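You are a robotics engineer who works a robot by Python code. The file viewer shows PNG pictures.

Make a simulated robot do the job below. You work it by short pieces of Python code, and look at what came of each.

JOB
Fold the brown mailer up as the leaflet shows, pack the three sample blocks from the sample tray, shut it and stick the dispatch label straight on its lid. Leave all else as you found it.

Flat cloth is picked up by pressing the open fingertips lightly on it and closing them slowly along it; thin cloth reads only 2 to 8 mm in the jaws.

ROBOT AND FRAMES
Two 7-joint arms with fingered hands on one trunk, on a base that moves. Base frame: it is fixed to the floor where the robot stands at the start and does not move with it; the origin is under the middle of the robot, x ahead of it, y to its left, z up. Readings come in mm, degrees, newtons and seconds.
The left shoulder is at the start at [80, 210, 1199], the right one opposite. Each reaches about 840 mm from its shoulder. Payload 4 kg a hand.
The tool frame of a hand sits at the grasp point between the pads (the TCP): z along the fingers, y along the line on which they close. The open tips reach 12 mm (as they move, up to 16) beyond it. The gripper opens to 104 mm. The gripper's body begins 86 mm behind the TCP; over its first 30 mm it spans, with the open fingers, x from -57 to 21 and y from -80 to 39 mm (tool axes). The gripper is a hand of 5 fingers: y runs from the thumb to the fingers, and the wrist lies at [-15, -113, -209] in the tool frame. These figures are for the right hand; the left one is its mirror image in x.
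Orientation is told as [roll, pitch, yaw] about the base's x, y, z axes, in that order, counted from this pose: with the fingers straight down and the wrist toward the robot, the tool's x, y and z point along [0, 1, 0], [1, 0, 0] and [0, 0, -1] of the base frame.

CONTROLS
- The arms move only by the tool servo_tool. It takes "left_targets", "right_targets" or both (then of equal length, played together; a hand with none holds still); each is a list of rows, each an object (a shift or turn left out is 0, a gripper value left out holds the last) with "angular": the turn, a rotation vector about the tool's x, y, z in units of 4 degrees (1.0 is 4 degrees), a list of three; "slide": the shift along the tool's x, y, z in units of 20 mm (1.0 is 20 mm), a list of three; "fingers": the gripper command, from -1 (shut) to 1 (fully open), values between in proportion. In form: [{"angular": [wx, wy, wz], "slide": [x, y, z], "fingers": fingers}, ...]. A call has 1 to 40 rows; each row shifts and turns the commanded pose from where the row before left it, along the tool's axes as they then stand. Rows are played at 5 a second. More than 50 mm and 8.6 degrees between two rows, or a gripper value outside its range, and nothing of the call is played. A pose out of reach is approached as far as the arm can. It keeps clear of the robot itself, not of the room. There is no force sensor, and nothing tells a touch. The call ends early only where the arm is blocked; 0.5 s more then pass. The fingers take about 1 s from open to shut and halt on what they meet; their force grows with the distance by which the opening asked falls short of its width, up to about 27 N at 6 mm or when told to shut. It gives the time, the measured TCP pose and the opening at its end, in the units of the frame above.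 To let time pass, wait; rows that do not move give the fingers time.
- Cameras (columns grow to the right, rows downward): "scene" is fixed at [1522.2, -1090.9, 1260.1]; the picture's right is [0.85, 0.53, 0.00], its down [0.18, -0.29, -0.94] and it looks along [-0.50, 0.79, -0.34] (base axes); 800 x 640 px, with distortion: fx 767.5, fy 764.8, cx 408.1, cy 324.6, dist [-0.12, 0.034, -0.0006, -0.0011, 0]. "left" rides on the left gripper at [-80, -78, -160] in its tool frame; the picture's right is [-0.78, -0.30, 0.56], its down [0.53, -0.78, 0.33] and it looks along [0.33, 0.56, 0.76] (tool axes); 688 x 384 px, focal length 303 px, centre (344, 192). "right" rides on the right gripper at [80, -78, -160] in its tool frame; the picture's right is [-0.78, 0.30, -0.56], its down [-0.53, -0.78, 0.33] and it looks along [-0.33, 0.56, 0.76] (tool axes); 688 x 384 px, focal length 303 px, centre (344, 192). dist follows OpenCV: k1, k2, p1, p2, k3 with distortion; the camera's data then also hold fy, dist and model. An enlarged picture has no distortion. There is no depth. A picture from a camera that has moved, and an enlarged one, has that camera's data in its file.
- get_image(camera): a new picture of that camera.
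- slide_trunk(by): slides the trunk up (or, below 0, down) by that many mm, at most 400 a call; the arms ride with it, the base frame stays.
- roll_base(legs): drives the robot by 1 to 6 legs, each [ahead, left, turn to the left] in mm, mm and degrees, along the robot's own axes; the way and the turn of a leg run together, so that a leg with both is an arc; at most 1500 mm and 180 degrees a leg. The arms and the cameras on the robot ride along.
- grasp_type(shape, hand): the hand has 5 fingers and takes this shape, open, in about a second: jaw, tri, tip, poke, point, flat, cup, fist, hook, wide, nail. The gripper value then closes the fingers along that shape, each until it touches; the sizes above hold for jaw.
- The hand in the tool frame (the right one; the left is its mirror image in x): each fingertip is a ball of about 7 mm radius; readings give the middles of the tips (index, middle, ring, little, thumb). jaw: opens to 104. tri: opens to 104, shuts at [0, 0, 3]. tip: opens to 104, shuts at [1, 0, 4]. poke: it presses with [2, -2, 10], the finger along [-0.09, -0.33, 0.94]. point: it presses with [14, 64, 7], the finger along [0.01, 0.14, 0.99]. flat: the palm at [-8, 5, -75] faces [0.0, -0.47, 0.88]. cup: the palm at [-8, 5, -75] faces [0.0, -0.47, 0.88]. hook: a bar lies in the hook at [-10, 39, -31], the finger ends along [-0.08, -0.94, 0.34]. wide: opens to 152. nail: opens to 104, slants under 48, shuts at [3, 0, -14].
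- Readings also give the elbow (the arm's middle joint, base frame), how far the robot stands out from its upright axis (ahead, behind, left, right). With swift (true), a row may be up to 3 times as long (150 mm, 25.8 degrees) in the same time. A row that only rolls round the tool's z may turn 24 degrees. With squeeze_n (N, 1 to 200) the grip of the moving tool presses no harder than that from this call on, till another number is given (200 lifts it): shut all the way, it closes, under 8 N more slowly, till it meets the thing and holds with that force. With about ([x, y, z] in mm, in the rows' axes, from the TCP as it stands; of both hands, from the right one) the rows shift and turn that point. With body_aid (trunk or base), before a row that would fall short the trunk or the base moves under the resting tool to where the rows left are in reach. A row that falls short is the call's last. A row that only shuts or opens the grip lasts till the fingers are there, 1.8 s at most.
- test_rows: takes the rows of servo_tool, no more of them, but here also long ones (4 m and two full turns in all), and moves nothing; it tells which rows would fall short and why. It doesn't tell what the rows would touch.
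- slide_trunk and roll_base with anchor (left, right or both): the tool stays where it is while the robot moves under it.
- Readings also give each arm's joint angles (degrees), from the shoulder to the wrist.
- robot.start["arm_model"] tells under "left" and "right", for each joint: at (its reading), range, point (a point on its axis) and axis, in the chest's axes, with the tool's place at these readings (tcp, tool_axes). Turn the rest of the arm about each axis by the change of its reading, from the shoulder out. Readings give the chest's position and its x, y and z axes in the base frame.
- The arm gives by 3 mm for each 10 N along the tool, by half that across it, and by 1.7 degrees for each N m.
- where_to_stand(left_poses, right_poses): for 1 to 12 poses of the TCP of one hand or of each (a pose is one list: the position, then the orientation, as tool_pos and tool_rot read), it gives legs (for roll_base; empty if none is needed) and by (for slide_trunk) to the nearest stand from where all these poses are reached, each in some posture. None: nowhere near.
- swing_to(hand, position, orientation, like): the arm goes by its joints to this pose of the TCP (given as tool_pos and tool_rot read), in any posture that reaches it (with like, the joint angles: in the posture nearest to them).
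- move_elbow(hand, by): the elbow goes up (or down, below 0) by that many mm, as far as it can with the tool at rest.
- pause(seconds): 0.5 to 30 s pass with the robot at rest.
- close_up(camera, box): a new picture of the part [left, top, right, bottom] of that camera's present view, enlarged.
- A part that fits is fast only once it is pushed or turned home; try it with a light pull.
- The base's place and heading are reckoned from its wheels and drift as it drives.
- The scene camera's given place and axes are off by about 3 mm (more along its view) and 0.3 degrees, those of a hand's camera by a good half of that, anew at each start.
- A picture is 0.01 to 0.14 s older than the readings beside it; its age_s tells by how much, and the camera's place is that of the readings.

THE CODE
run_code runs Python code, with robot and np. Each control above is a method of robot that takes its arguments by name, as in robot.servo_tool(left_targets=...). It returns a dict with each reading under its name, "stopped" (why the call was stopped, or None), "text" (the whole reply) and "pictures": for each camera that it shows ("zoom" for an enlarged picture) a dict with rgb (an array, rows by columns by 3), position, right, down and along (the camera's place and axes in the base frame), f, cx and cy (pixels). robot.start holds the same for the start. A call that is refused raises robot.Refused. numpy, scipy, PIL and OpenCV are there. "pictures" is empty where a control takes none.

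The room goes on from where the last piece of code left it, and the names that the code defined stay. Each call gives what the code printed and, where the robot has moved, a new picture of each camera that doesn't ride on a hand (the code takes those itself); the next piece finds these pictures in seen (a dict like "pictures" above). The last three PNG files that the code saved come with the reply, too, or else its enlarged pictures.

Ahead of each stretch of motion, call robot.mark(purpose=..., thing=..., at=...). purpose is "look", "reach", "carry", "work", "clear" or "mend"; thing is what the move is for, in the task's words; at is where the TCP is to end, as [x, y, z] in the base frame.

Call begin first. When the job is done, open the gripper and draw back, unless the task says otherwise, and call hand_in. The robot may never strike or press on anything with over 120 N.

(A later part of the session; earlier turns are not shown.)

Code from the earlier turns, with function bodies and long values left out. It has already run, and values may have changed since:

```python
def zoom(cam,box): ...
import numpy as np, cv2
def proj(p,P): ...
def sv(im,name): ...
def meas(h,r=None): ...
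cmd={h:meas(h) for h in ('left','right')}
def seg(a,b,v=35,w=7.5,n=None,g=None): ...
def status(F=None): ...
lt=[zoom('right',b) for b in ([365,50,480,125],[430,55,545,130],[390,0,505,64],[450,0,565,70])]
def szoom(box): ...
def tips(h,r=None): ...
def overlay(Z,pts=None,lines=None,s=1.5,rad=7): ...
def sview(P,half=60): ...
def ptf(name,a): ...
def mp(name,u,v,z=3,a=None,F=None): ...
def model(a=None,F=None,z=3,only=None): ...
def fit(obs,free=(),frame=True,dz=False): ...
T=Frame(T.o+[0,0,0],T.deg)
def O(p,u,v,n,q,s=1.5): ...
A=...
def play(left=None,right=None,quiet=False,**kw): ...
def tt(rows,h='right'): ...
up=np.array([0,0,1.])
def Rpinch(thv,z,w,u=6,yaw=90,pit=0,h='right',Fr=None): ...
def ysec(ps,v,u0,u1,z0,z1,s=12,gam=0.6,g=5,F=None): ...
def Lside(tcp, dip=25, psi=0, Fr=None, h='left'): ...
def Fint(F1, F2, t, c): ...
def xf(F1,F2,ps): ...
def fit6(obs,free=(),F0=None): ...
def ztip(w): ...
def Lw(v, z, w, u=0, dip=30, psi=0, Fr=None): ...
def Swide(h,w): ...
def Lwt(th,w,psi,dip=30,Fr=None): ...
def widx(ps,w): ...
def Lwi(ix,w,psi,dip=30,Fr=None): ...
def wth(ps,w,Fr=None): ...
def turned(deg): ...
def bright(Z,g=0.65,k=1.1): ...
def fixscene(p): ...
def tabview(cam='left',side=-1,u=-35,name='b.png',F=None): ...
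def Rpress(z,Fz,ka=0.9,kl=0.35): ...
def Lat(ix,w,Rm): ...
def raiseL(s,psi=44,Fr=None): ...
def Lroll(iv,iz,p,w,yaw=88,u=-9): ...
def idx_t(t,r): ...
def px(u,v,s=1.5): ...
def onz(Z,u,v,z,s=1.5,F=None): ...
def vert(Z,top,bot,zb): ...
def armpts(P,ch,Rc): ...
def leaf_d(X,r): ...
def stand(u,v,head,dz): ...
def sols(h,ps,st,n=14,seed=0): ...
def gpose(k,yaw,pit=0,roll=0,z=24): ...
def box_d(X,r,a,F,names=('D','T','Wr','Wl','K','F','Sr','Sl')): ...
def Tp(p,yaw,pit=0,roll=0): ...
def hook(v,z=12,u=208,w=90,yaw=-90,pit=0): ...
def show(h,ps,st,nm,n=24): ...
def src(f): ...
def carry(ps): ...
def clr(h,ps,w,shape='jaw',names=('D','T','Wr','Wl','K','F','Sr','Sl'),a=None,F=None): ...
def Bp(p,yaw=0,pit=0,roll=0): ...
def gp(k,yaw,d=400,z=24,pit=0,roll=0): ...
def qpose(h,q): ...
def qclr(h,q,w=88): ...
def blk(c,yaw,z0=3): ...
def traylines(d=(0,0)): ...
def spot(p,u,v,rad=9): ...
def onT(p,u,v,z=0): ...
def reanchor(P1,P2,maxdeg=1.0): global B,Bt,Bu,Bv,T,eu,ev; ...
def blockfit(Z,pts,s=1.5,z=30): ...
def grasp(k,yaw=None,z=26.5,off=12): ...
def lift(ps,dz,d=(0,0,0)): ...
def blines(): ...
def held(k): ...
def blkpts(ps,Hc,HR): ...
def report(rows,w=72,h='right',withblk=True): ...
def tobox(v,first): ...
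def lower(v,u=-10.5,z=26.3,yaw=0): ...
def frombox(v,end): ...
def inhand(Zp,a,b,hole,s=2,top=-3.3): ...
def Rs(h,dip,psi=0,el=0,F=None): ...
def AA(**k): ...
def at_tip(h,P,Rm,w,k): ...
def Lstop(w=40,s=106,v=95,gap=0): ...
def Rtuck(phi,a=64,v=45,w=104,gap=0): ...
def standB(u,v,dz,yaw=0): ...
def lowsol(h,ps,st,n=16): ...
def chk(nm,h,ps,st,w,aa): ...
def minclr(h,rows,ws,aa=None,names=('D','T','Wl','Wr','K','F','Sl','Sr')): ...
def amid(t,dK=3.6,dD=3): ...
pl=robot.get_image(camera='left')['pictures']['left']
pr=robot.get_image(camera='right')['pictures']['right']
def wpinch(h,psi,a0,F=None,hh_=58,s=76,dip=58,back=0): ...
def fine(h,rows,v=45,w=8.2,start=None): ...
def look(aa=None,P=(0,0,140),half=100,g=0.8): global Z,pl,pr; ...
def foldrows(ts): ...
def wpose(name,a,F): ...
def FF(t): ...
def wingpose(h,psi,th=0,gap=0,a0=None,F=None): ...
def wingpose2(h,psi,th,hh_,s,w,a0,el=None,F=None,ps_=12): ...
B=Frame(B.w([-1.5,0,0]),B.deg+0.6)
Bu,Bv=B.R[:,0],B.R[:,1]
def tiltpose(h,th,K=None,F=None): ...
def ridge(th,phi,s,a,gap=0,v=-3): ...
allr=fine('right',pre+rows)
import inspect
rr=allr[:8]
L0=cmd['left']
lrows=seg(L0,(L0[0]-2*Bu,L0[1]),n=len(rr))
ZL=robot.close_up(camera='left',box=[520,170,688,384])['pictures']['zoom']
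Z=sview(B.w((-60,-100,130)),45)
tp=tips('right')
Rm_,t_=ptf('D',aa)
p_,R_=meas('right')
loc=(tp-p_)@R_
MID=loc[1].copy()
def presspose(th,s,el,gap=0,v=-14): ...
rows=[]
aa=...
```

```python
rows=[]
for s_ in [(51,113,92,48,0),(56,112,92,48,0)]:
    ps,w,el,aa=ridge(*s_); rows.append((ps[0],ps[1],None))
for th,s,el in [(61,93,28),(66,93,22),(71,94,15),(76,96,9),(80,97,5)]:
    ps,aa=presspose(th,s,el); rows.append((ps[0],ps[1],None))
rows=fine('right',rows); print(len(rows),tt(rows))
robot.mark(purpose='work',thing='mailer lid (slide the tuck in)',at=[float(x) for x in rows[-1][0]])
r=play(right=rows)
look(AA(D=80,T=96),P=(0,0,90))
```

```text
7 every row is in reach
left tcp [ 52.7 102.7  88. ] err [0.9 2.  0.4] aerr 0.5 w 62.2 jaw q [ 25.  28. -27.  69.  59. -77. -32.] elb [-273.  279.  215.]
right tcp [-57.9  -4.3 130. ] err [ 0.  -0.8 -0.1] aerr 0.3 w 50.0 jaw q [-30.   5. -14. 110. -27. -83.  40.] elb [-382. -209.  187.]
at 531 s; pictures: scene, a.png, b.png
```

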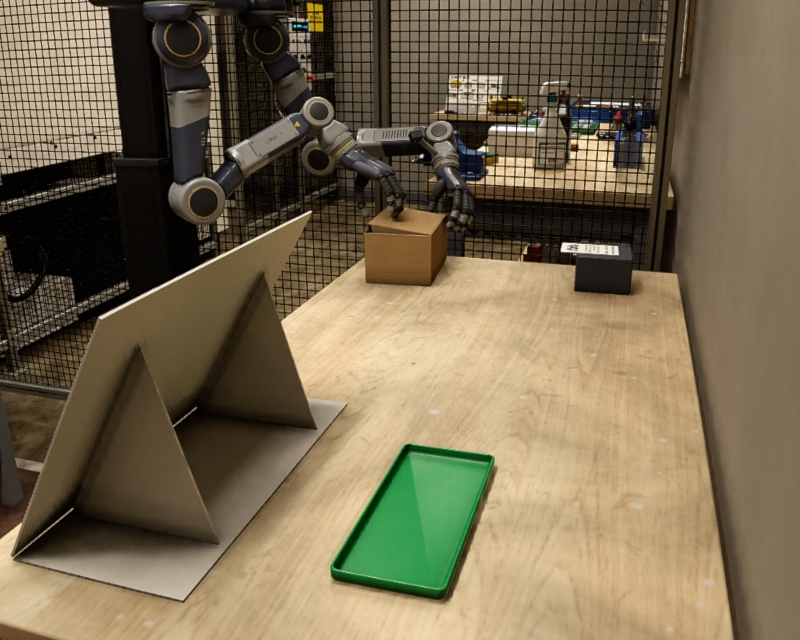

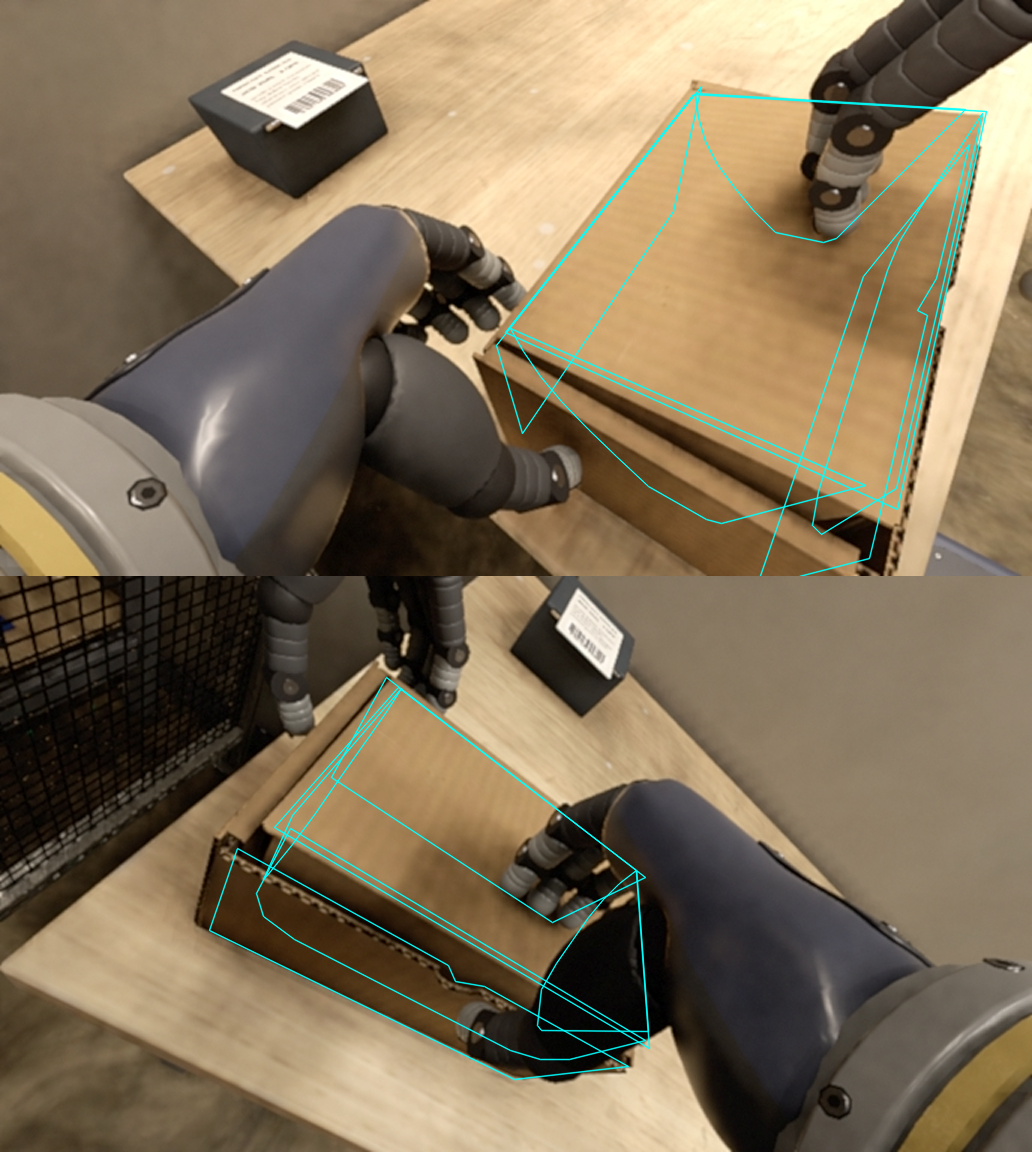

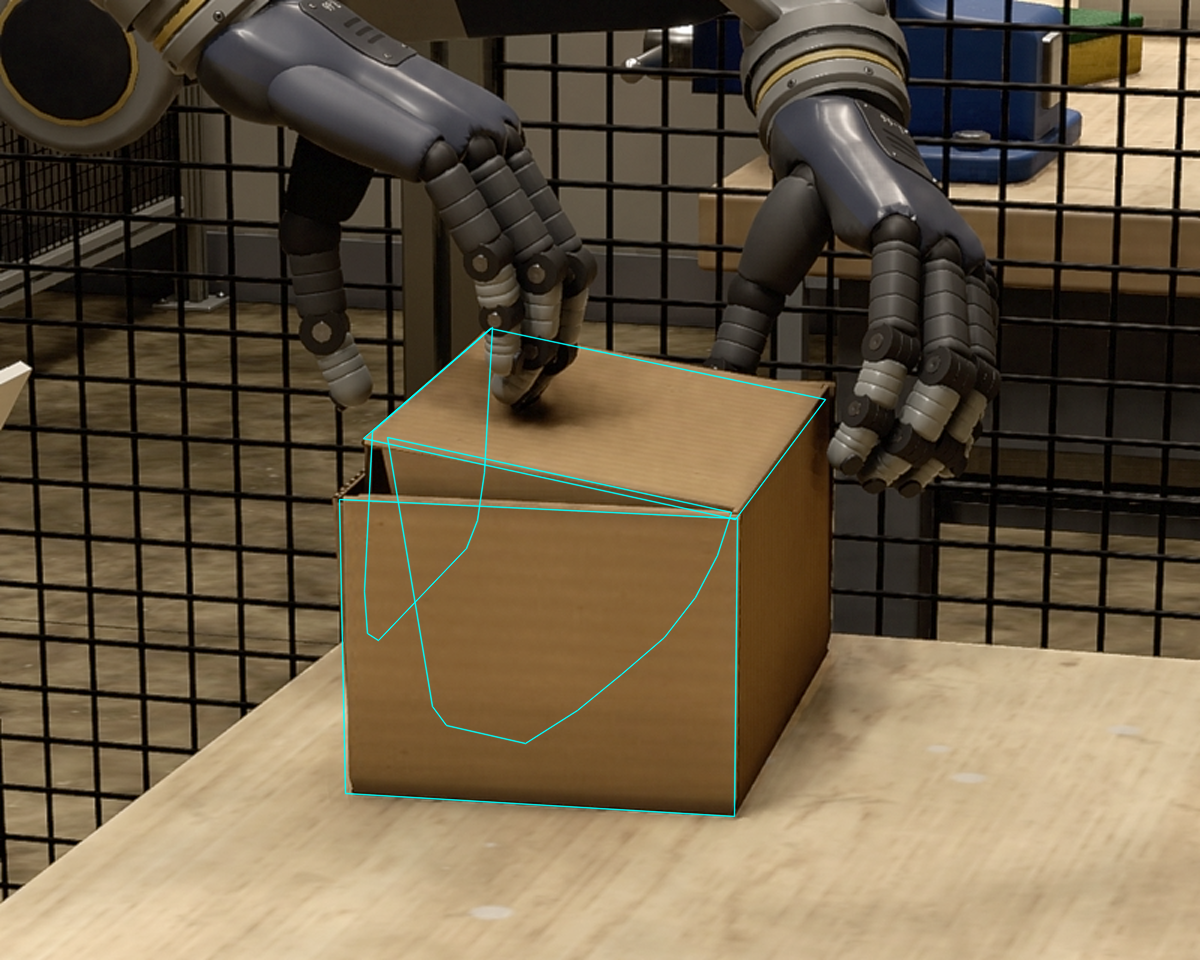

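```python
rows=[]
for th,s,el in [(84,98,3),(87.5,99,1),(90,100,0),(91.5,100,0)]:
    ps,aa=presspose(th,s,el); rows.append((ps[0],ps[1],None))
print(len(rows),tt(rows))
robot.mark(purpose='work',thing='mailer lid (press home)',at=[float(x) for x in rows[-1][0]])
r=play(right=rows)
print(B.l(tips('right')).round(1))
look(AA(D=91.2,T=89),P=(0,0,90))
```

```text
4 every row is in reach
left tcp [ 52.6 102.7  88. ] err [0.8 2.1 0.4] aerr 0.5 w 62.2 jaw q [ 25.  28. -27.  69.  59. -77. -32.] elb [-273.  278.  215.]
right tcp [-64.2  -4.3 112.8] err [-0.3 -0.8 -0.6] aerr 0.3 w 49.6 jaw q [-29.   6. -14. 108. -23. -85.  39.] elb [-374. -201.  187.]
[[-32.4   1.8 108.7]
 [-32.1 -15.  109.6]
 [-31.7 -31.  112.1]
 [-29.6 -45.8 124.7]
 [-97.1  -5.2 110.5]]
at 533 s; pictures: scene, a.png, b.png
```

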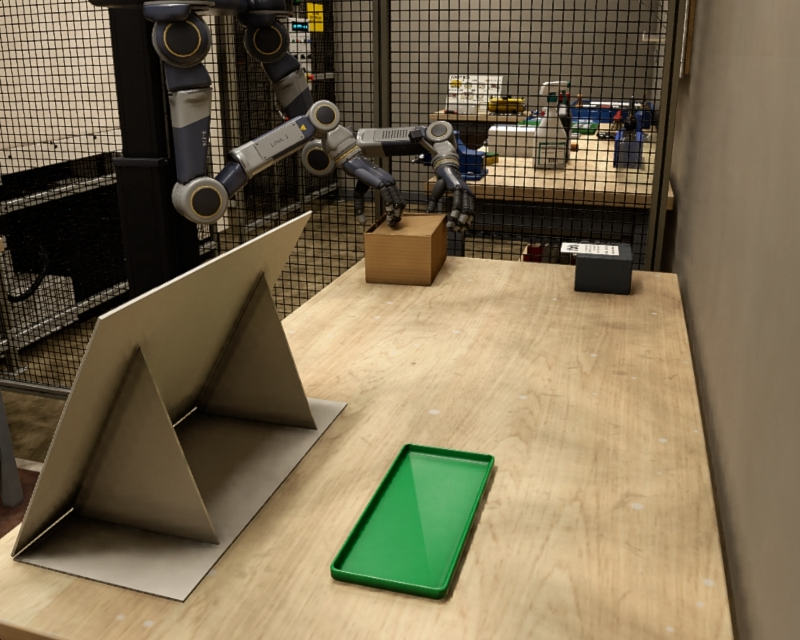

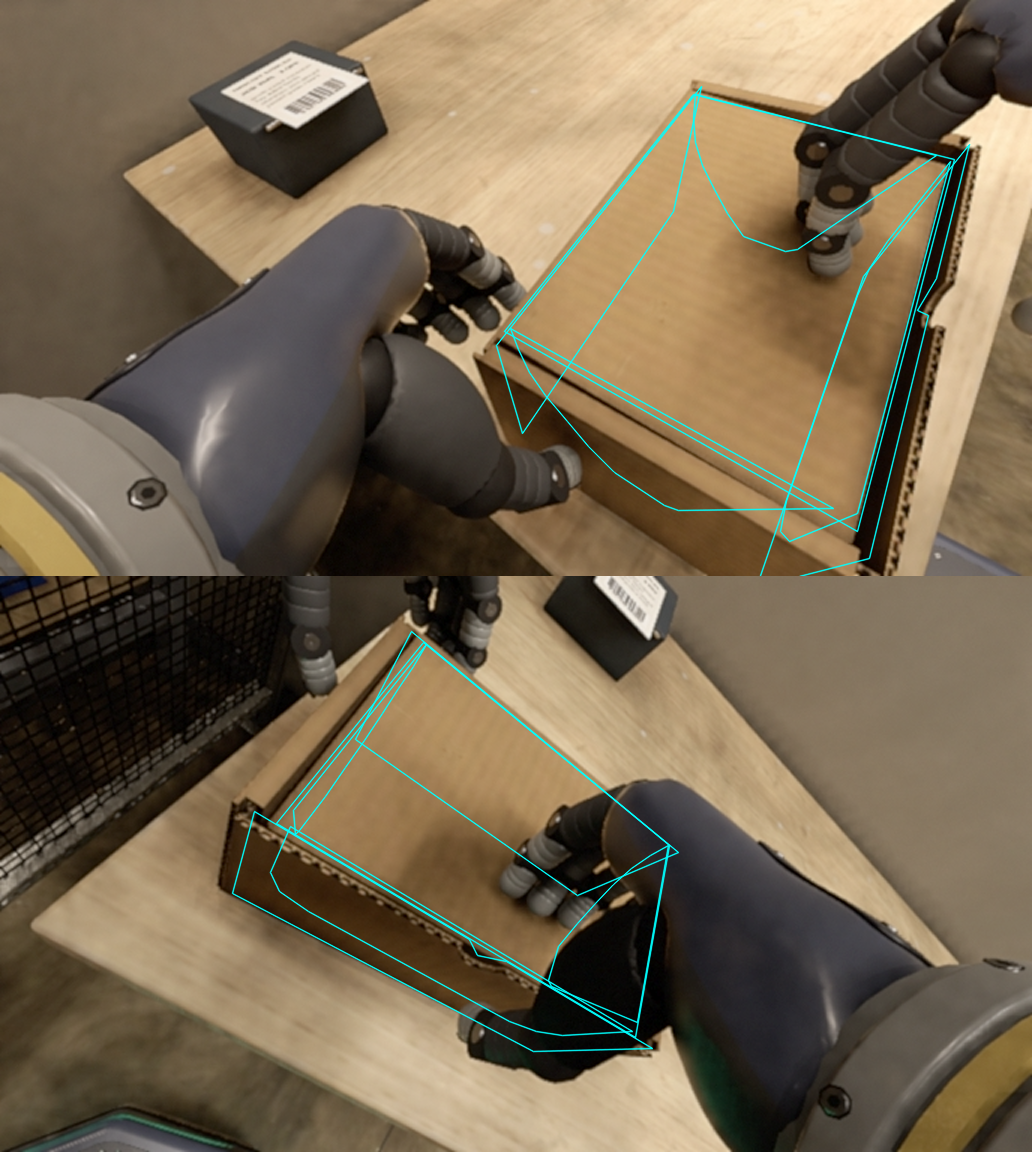

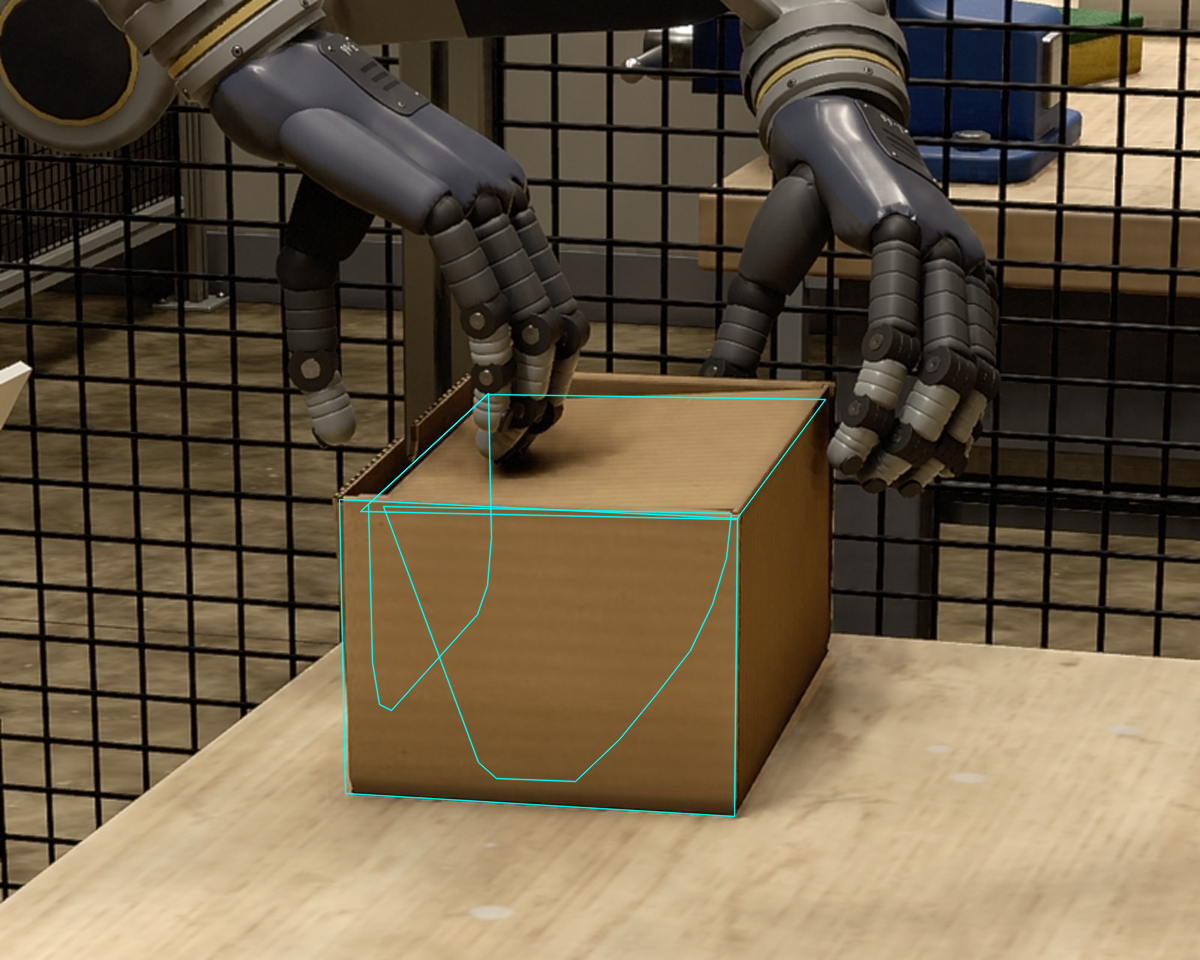

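```python
c=cmd['right']
rows=[(c[0]+up*z,c[1],None) for z in (4,10,20,35)]
robot.mark(purpose='clear',thing='mailer lid',at=[float(x) for x in rows[-1][0]])
r=play(right=rows)
look(AA(D=89.7,T=90),P=(0,0,90))
```

```text
left tcp [ 52.9 102.8  87.9] err [1.1 2.2 0.3] aerr 0.5 w 62.2 jaw q [ 25.  28. -27.  69.  59. -77. -32.] elb [-273.  278.  215.]
right tcp [-64.9  -4.4 146.3] err [-0.9 -0.9 -2.1] aerr 0.2 w 49.1 jaw q [-30.  10. -14. 111. -22. -92.  37.] elb [-359. -193.  188.]
at 534 s; pictures: scene, a.png, b.png
```

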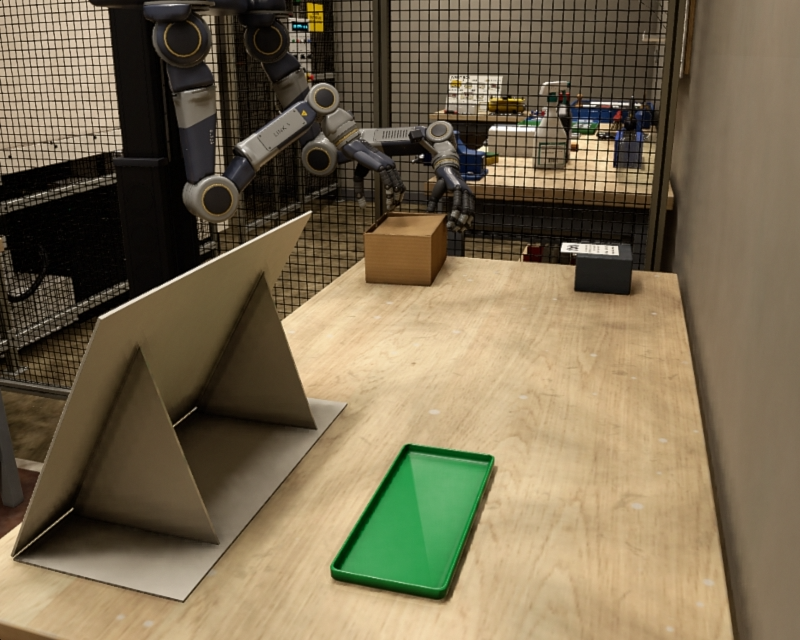

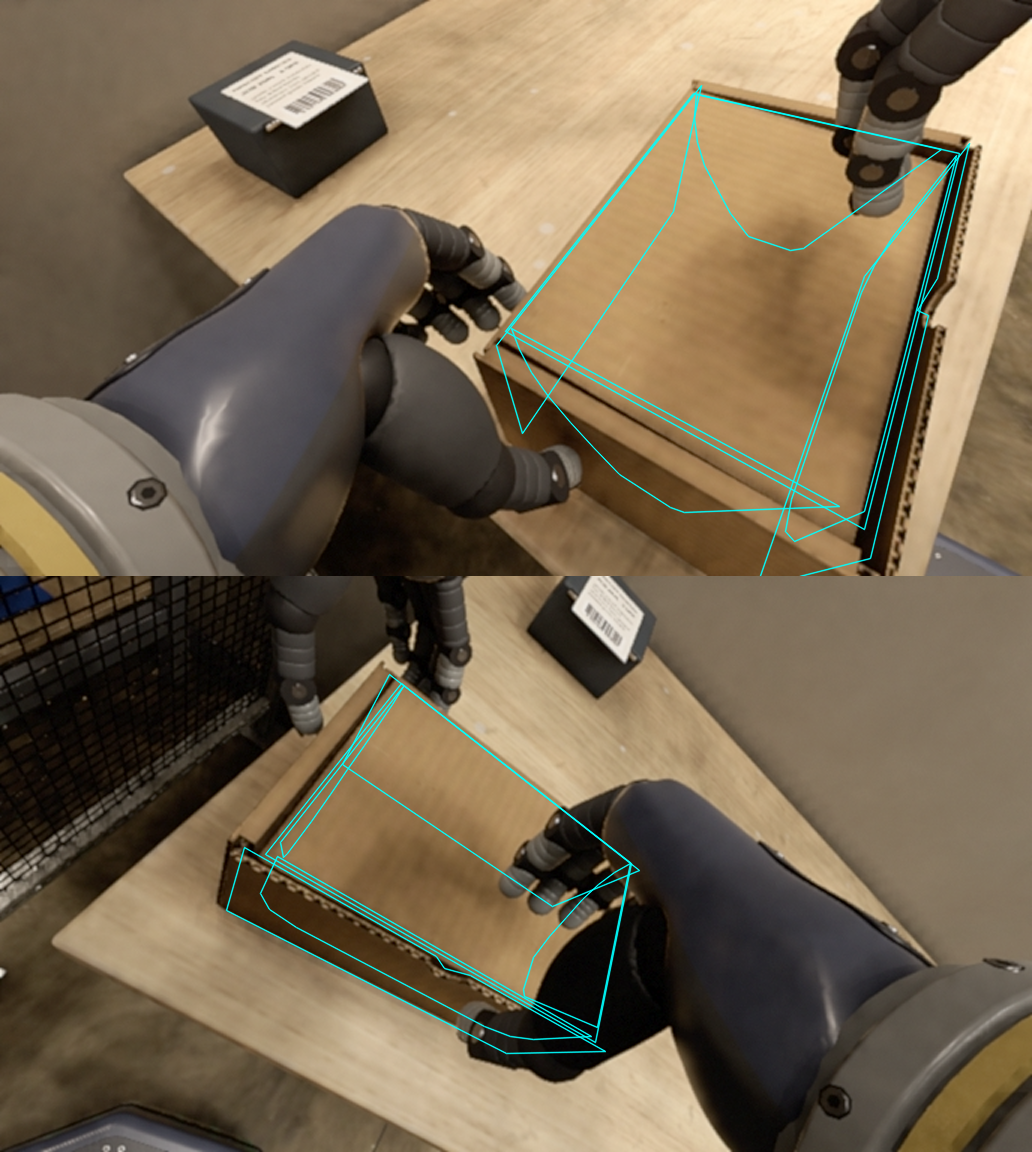

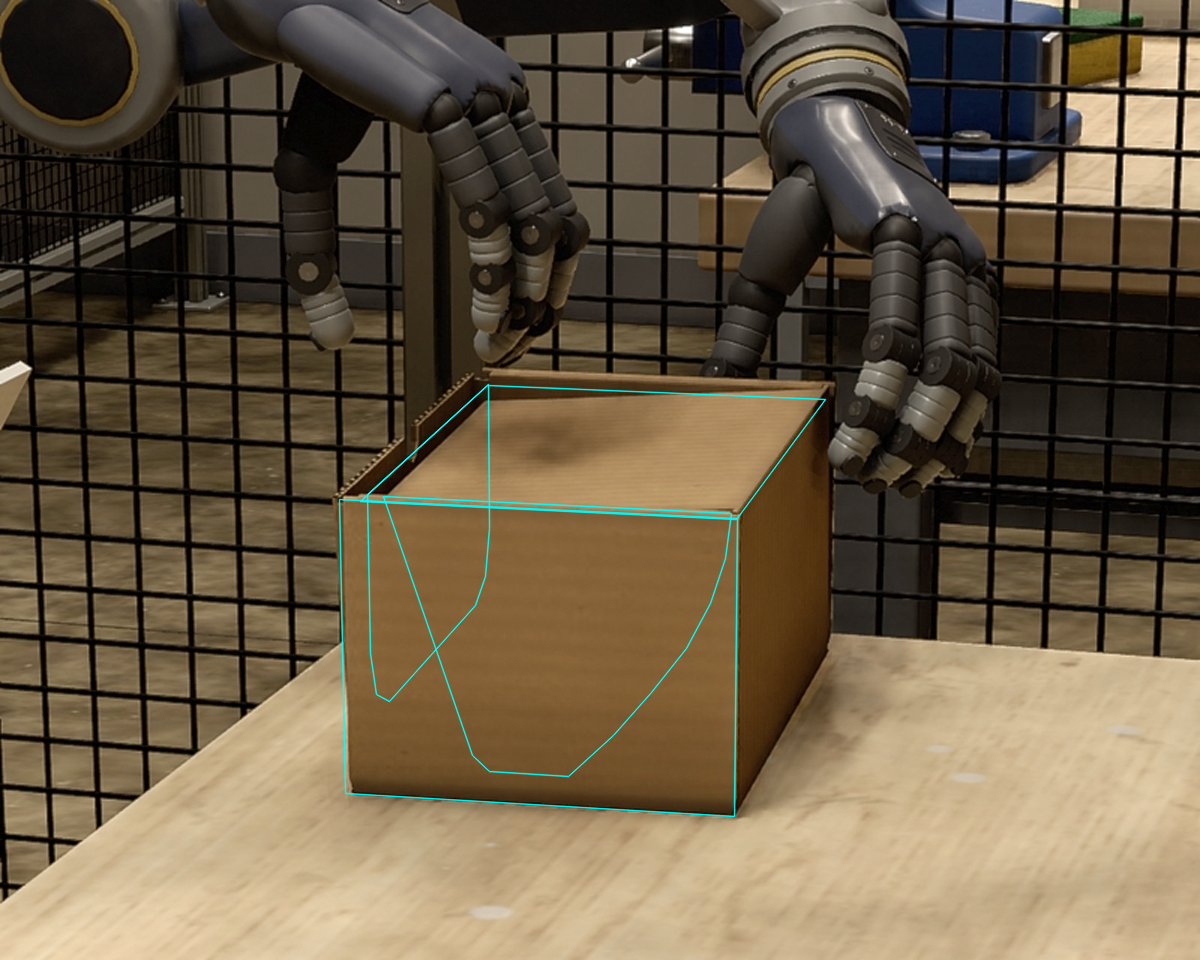

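```python
import glob,os
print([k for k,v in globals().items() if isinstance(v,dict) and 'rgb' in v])
print(sorted(glob.glob('*.png')))
sv(np.vstack([overlay(bright(pl,0.8,1),s=1.6),overlay(bright(pr,0.8,1),s=1.6)]),'a.png')
Z=sview(B.w((0,0,70)),85); sv(overlay(bright(Z,0.8,1)),'b.png')
```

```text
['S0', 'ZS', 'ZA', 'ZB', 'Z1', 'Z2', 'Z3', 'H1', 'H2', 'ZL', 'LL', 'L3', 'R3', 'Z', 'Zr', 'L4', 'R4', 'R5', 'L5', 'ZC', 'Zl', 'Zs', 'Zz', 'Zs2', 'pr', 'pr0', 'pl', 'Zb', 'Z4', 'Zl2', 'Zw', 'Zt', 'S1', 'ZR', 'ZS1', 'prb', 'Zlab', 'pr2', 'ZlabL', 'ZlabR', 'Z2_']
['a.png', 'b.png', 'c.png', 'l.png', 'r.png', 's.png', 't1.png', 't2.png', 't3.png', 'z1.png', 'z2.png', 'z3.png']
at 534 s; pictures: a.png, b.png
```

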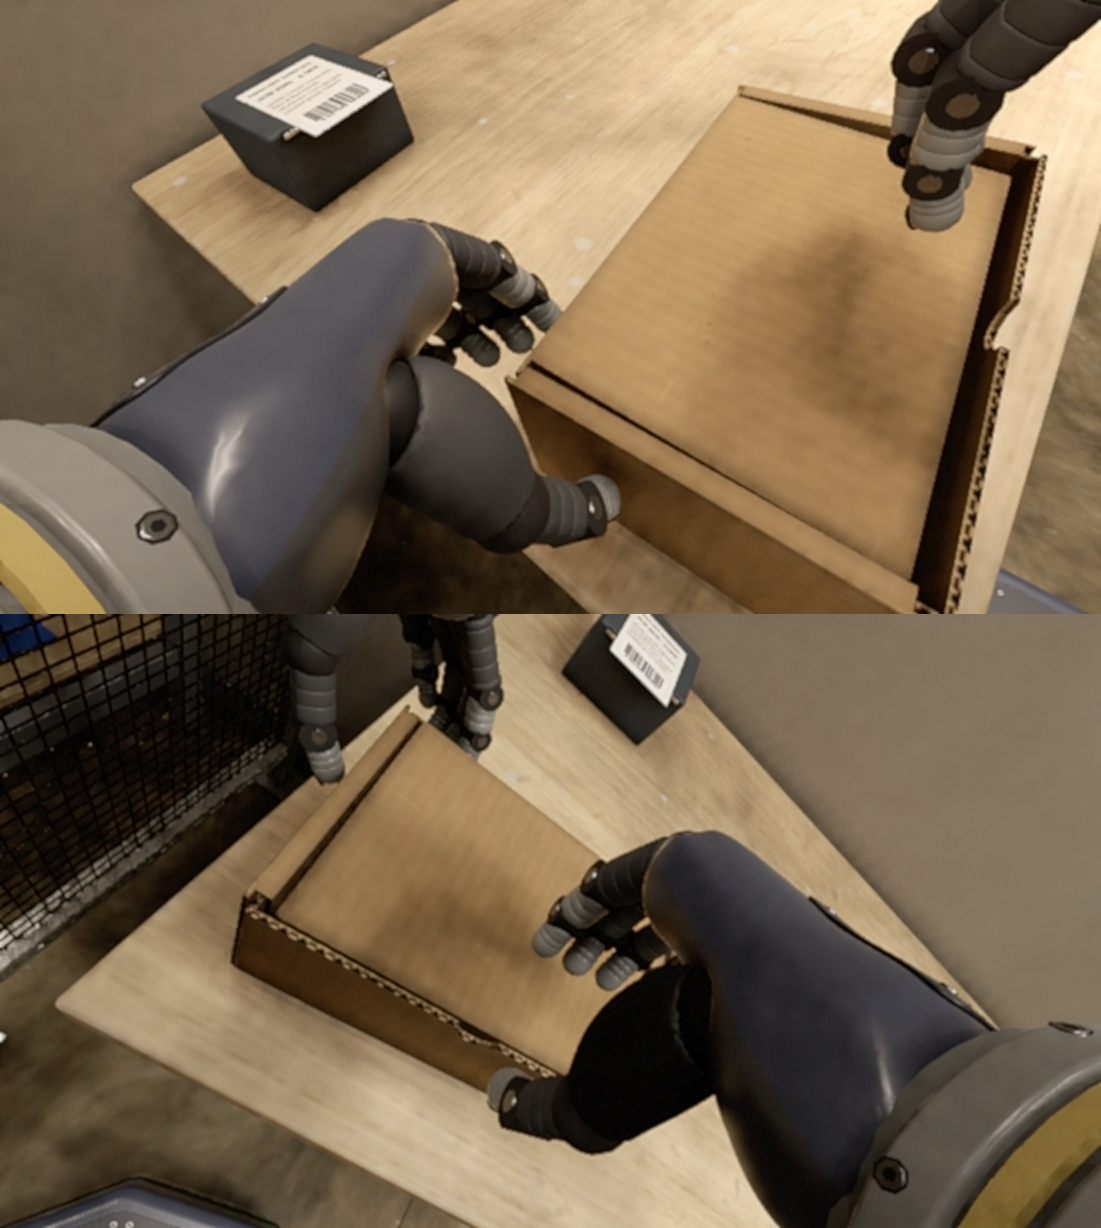

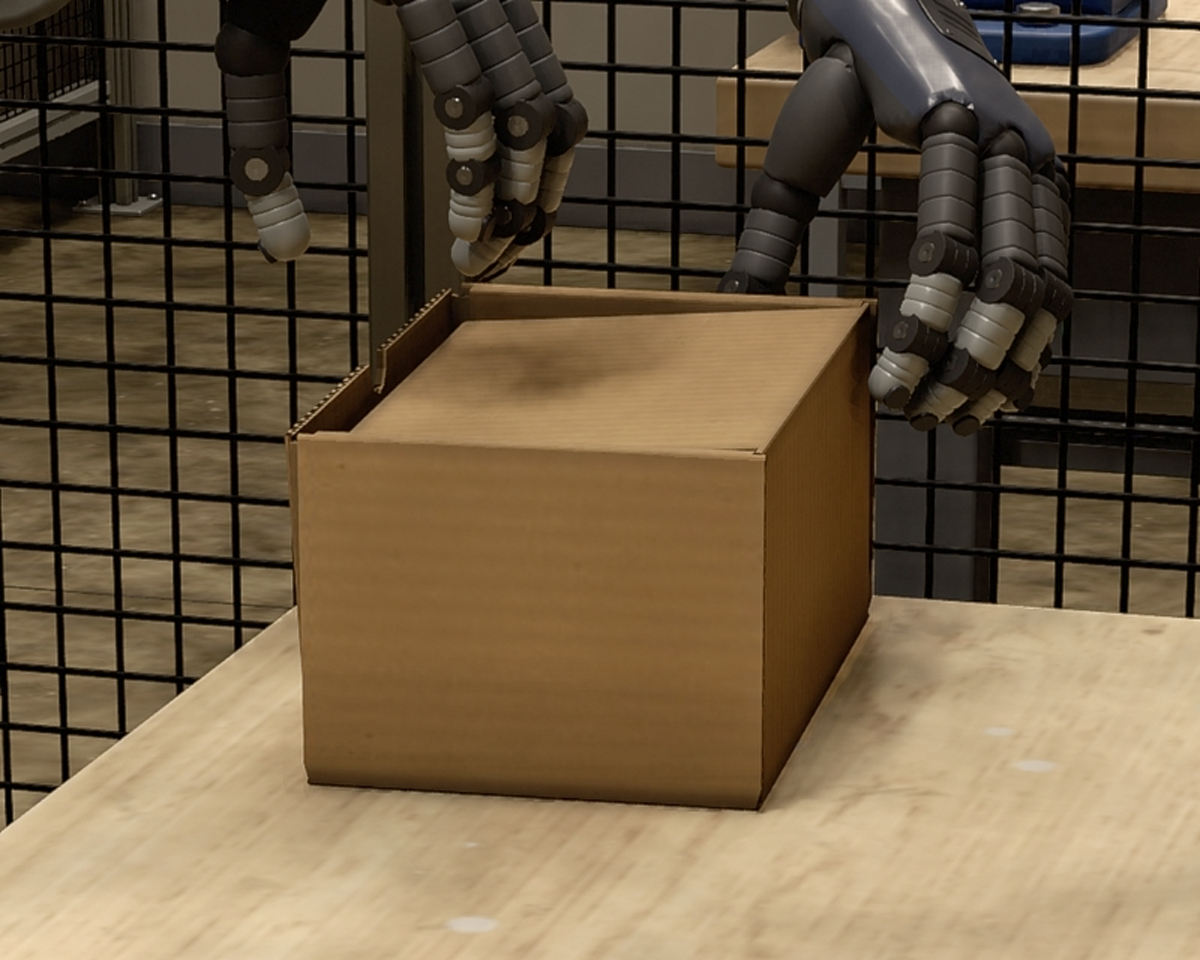

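```python
names=['ZS','ZA','ZB','Z1','Z2','Z3','H1','H2','LL','L3','R3','Zr','L4','R4','R5','L5','ZC','Zl','Zs','Zz','Zs2','Zb','Z4','Zl2','Zw','Zt','S1','ZR','ZS1','Zlab']
tiles=[]
for n in names:
    im=cv2.resize(globals()[n]['rgb'],(300,180)).copy(); cv2.putText(im,n,(5,20),cv2.FONT_HERSHEY_SIMPLEX,0.7,(255,0,0),2); tiles.append(im)
sv(np.vstack([np.hstack(tiles[i:i+5]) for i in range(0,30,5)]),'a.png')
```

```text
at 534 s; pictures: a.png
```

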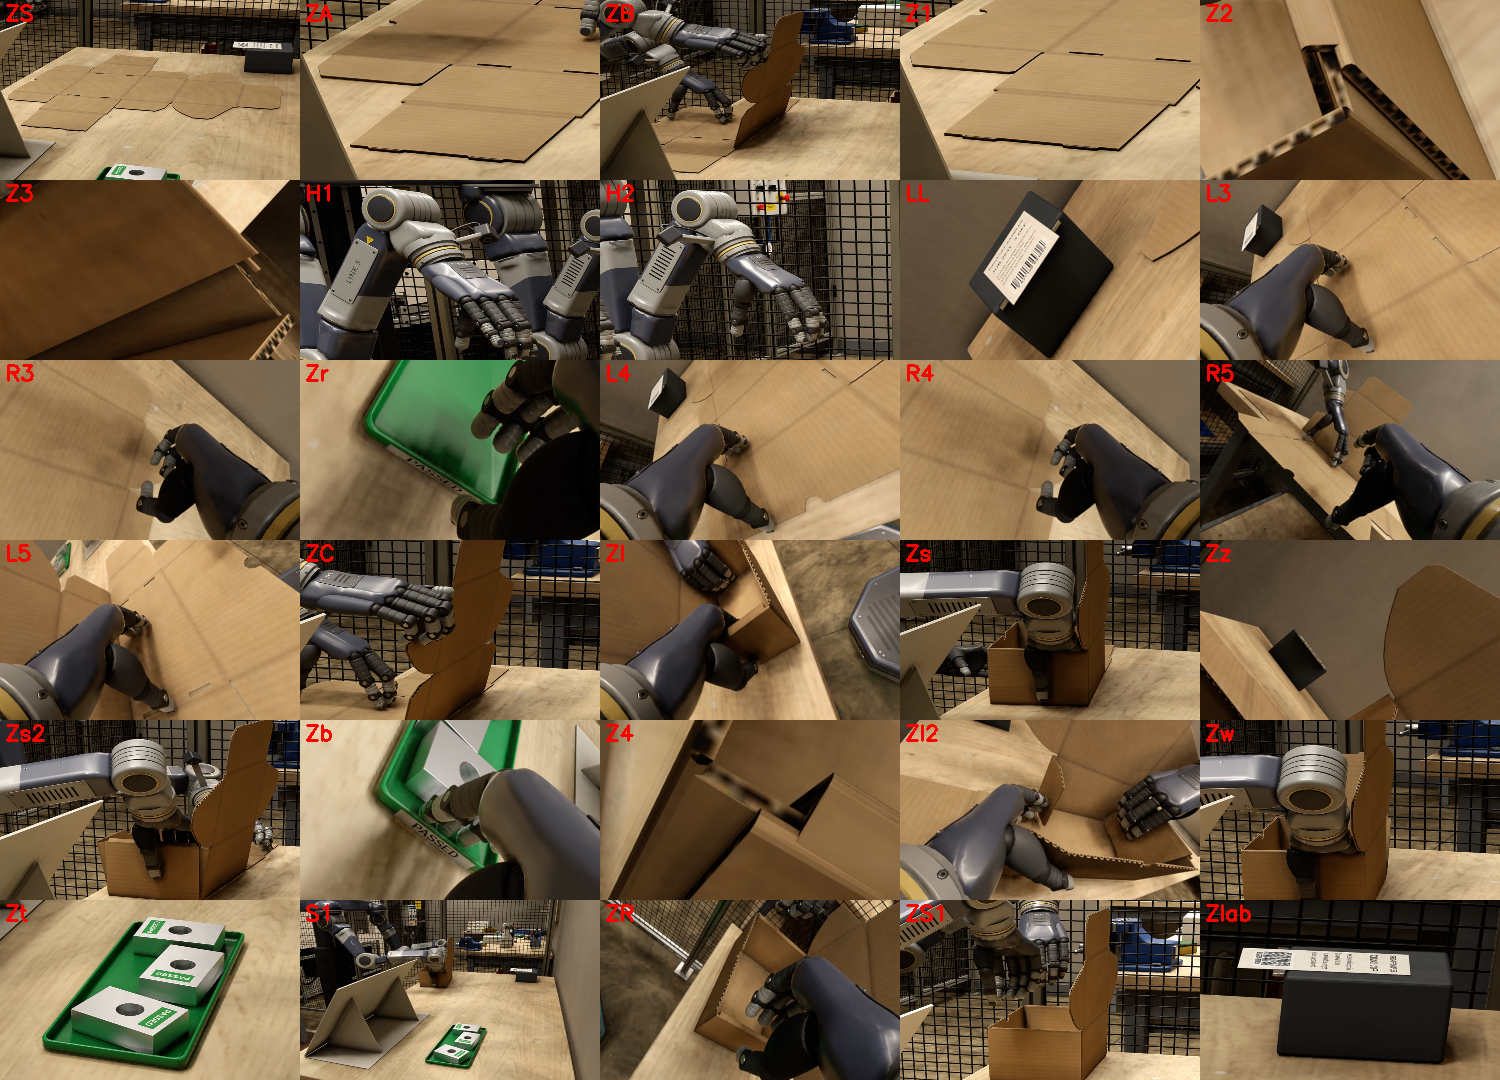

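View z1.png

```text
The path z1.png is not an absolute path, it should start with `/`. Maybe you meant /z1.png?
```

```python
from PIL import Image
tiles=[]
for n in ['c.png','l.png','r.png','s.png','t1.png','t2.png','t3.png','z1.png','z2.png','z3.png']:
    im=cv2.resize(np.array(Image.open(n).convert('RGB')),(300,220)).copy(); cv2.putText(im,n,(5,20),cv2.FONT_HERSHEY_SIMPLEX,0.7,(255,0,0),2); tiles.append(im)
sv(np.vstack([np.hstack(tiles[i:i+5]) for i in range(0,10,5)]),'a.png')
print(os.getcwd())
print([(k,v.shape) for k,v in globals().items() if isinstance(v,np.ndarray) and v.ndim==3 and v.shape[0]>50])
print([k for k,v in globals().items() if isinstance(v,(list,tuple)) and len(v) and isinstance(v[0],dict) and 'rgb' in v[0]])
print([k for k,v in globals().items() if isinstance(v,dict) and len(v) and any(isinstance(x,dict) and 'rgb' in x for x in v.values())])
```

```text
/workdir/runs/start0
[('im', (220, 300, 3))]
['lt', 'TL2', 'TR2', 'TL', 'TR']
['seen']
at 534 s; pictures: a.png
```

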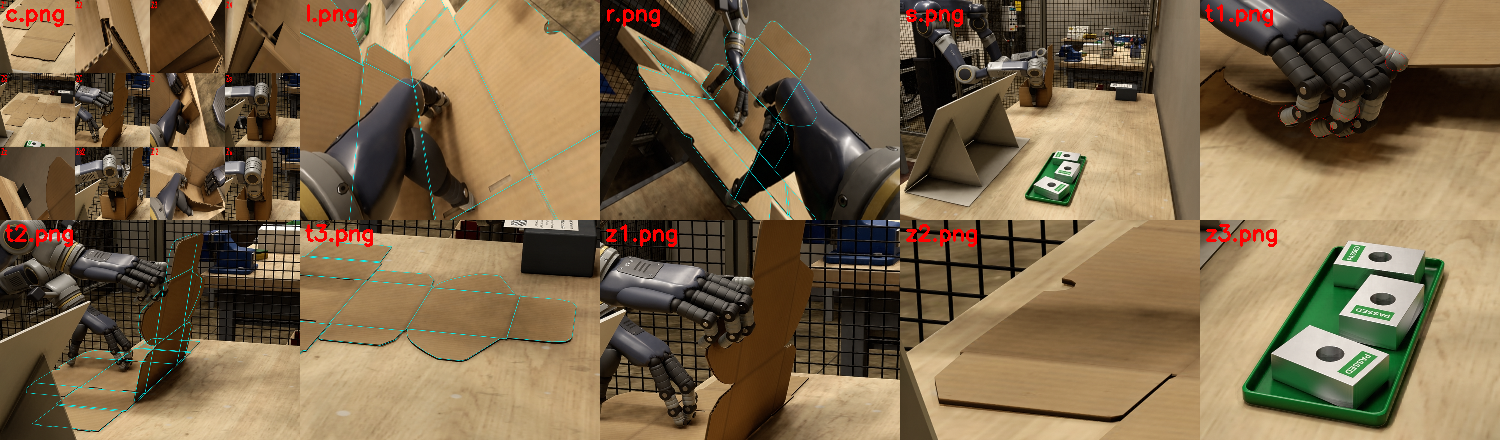

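```python
print(len(lt),[x['rgb'].shape for x in lt])
ims=[x['rgb'] for x in lt]
n=len(ims)
while len(ims)%2: ims.append(ims[0]*0)
sv(np.vstack([np.hstack(ims[i:i+2]) for i in range(0,len(ims),2)]),'a.png')
```

```text
4 [(384, 688, 3), (384, 688, 3), (384, 688, 3), (384, 688, 3)]
at 534 s; pictures: a.png
```

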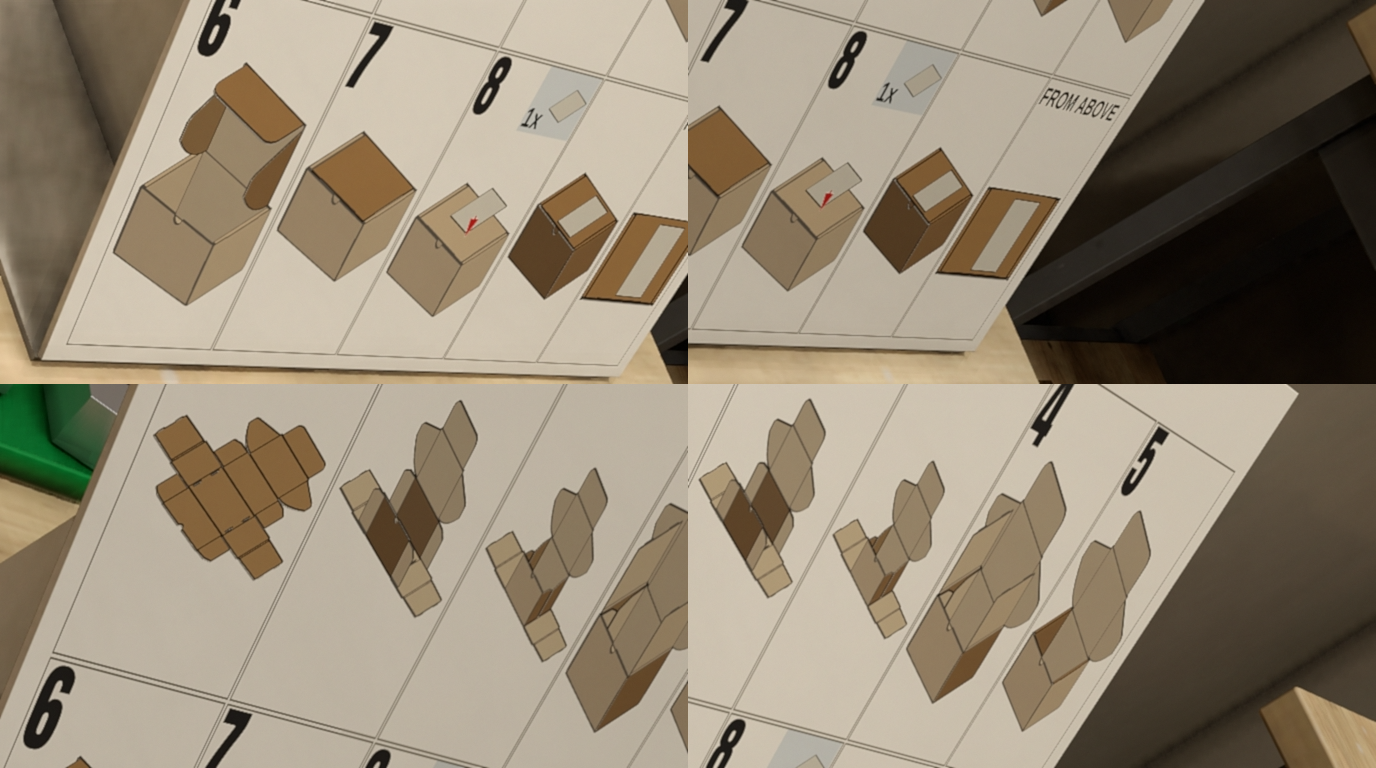

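```python
im=lt[1]['rgb']
src=np.float32([[989.5-688,188],[1059.5-688,198],[1007.5-688,279],[937-688,273]])
dst=np.float32([[150,150],[150+218*4,150],[150+218*4,150+137*4],[150,150+137*4]])
H=cv2.getPerspectiveTransform(src,dst)
o=cv2.warpPerspective(im,H,(1170,850),flags=cv2.INTER_CUBIC)
cv2.line(o,(150+109*4,100),(150+109*4,750),(0,255,255),1)
sv(o,'a.png')
sv(cv2.resize(im[120:310,40:390],None,fx=3.5,fy=3.5,interpolation=cv2.INTER_CUBIC),'b.png')
```

```text
at 534 s; pictures: a.png, b.png
```

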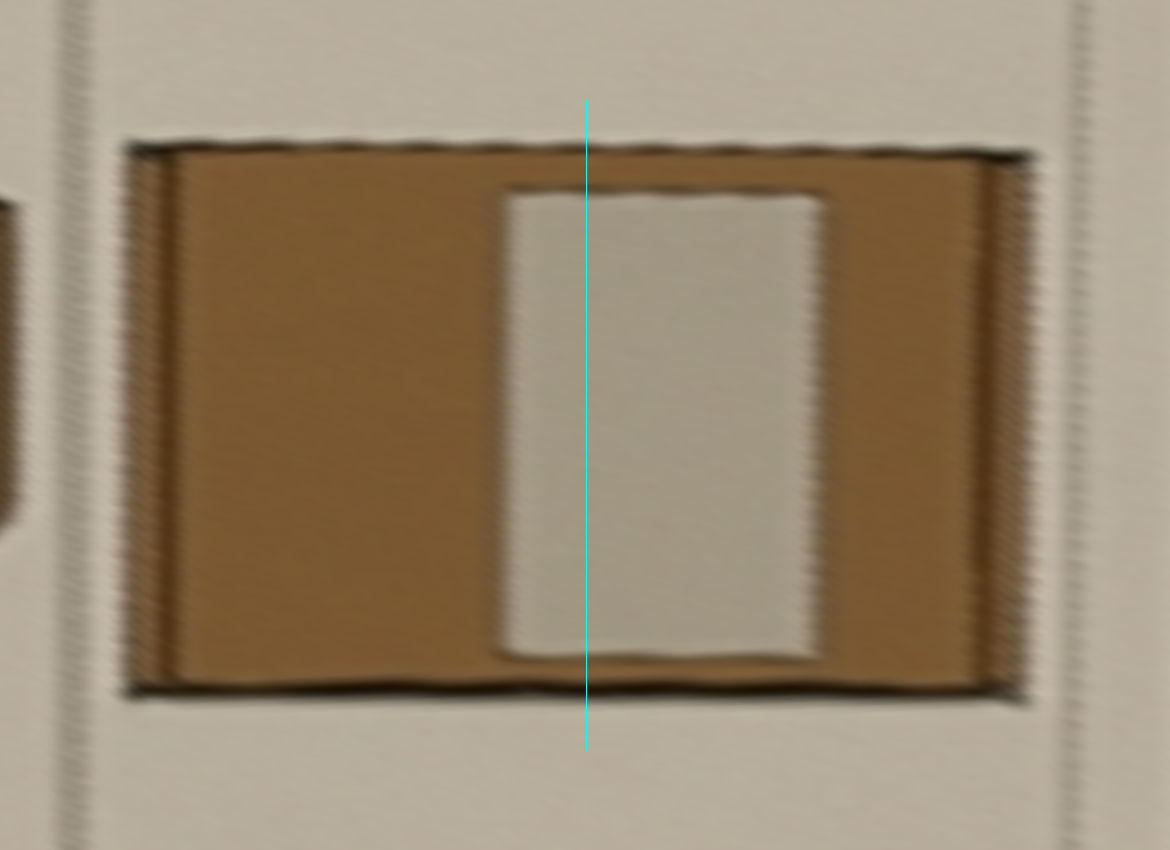

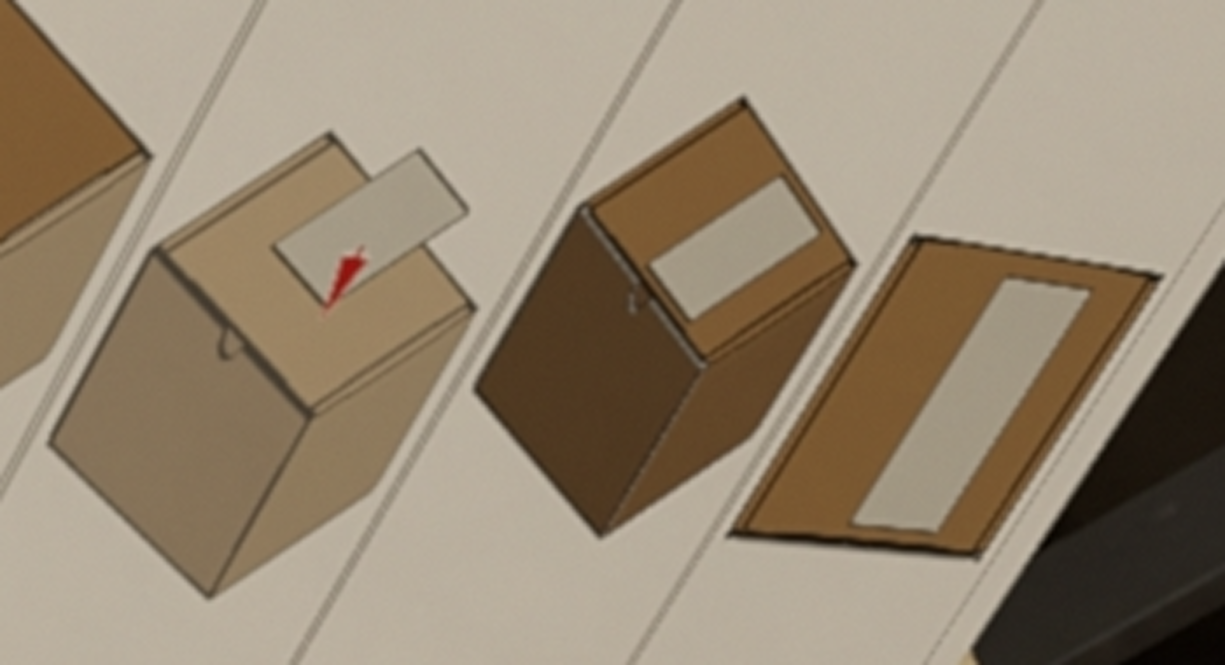

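```python
Pl_=T.w((300,276,70))
def hzoom(cam,pic,P,half):
    uv=proj(pic,P)[0]; d=np.linalg.norm(P-pic['position']); r=half/d*pic['f']*1.2
    box=[float(max(0,uv[0]-r*1.79)),float(max(0,uv[1]-r)),float(min(688,uv[0]+r*1.79)),float(min(384,uv[1]+r))]
    return zoom(cam,[int(round(x)) for x in box])
ZlL=hzoom('left',pl,Pl_,70); ZlR=hzoom('right',pr,Pl_,70)
LC=[T.w((*p,75.5)) for p in [(369.7,240.6),(255.7,235.6),(252.5,312.5),(367,317.3)]]
sv(np.vstack([overlay(bright(ZlL,0.7,1),lines=[LC],s=1.6),overlay(bright(ZlR,0.7,1),lines=[LC],s=1.6)]),'a.png')
ZlS=sview(T.w((300,276,60)),65); sv(overlay(bright(ZlS,0.6,1),s=1.5),'b.png')
```

```text
at 534 s; pictures: a.png, b.png
```

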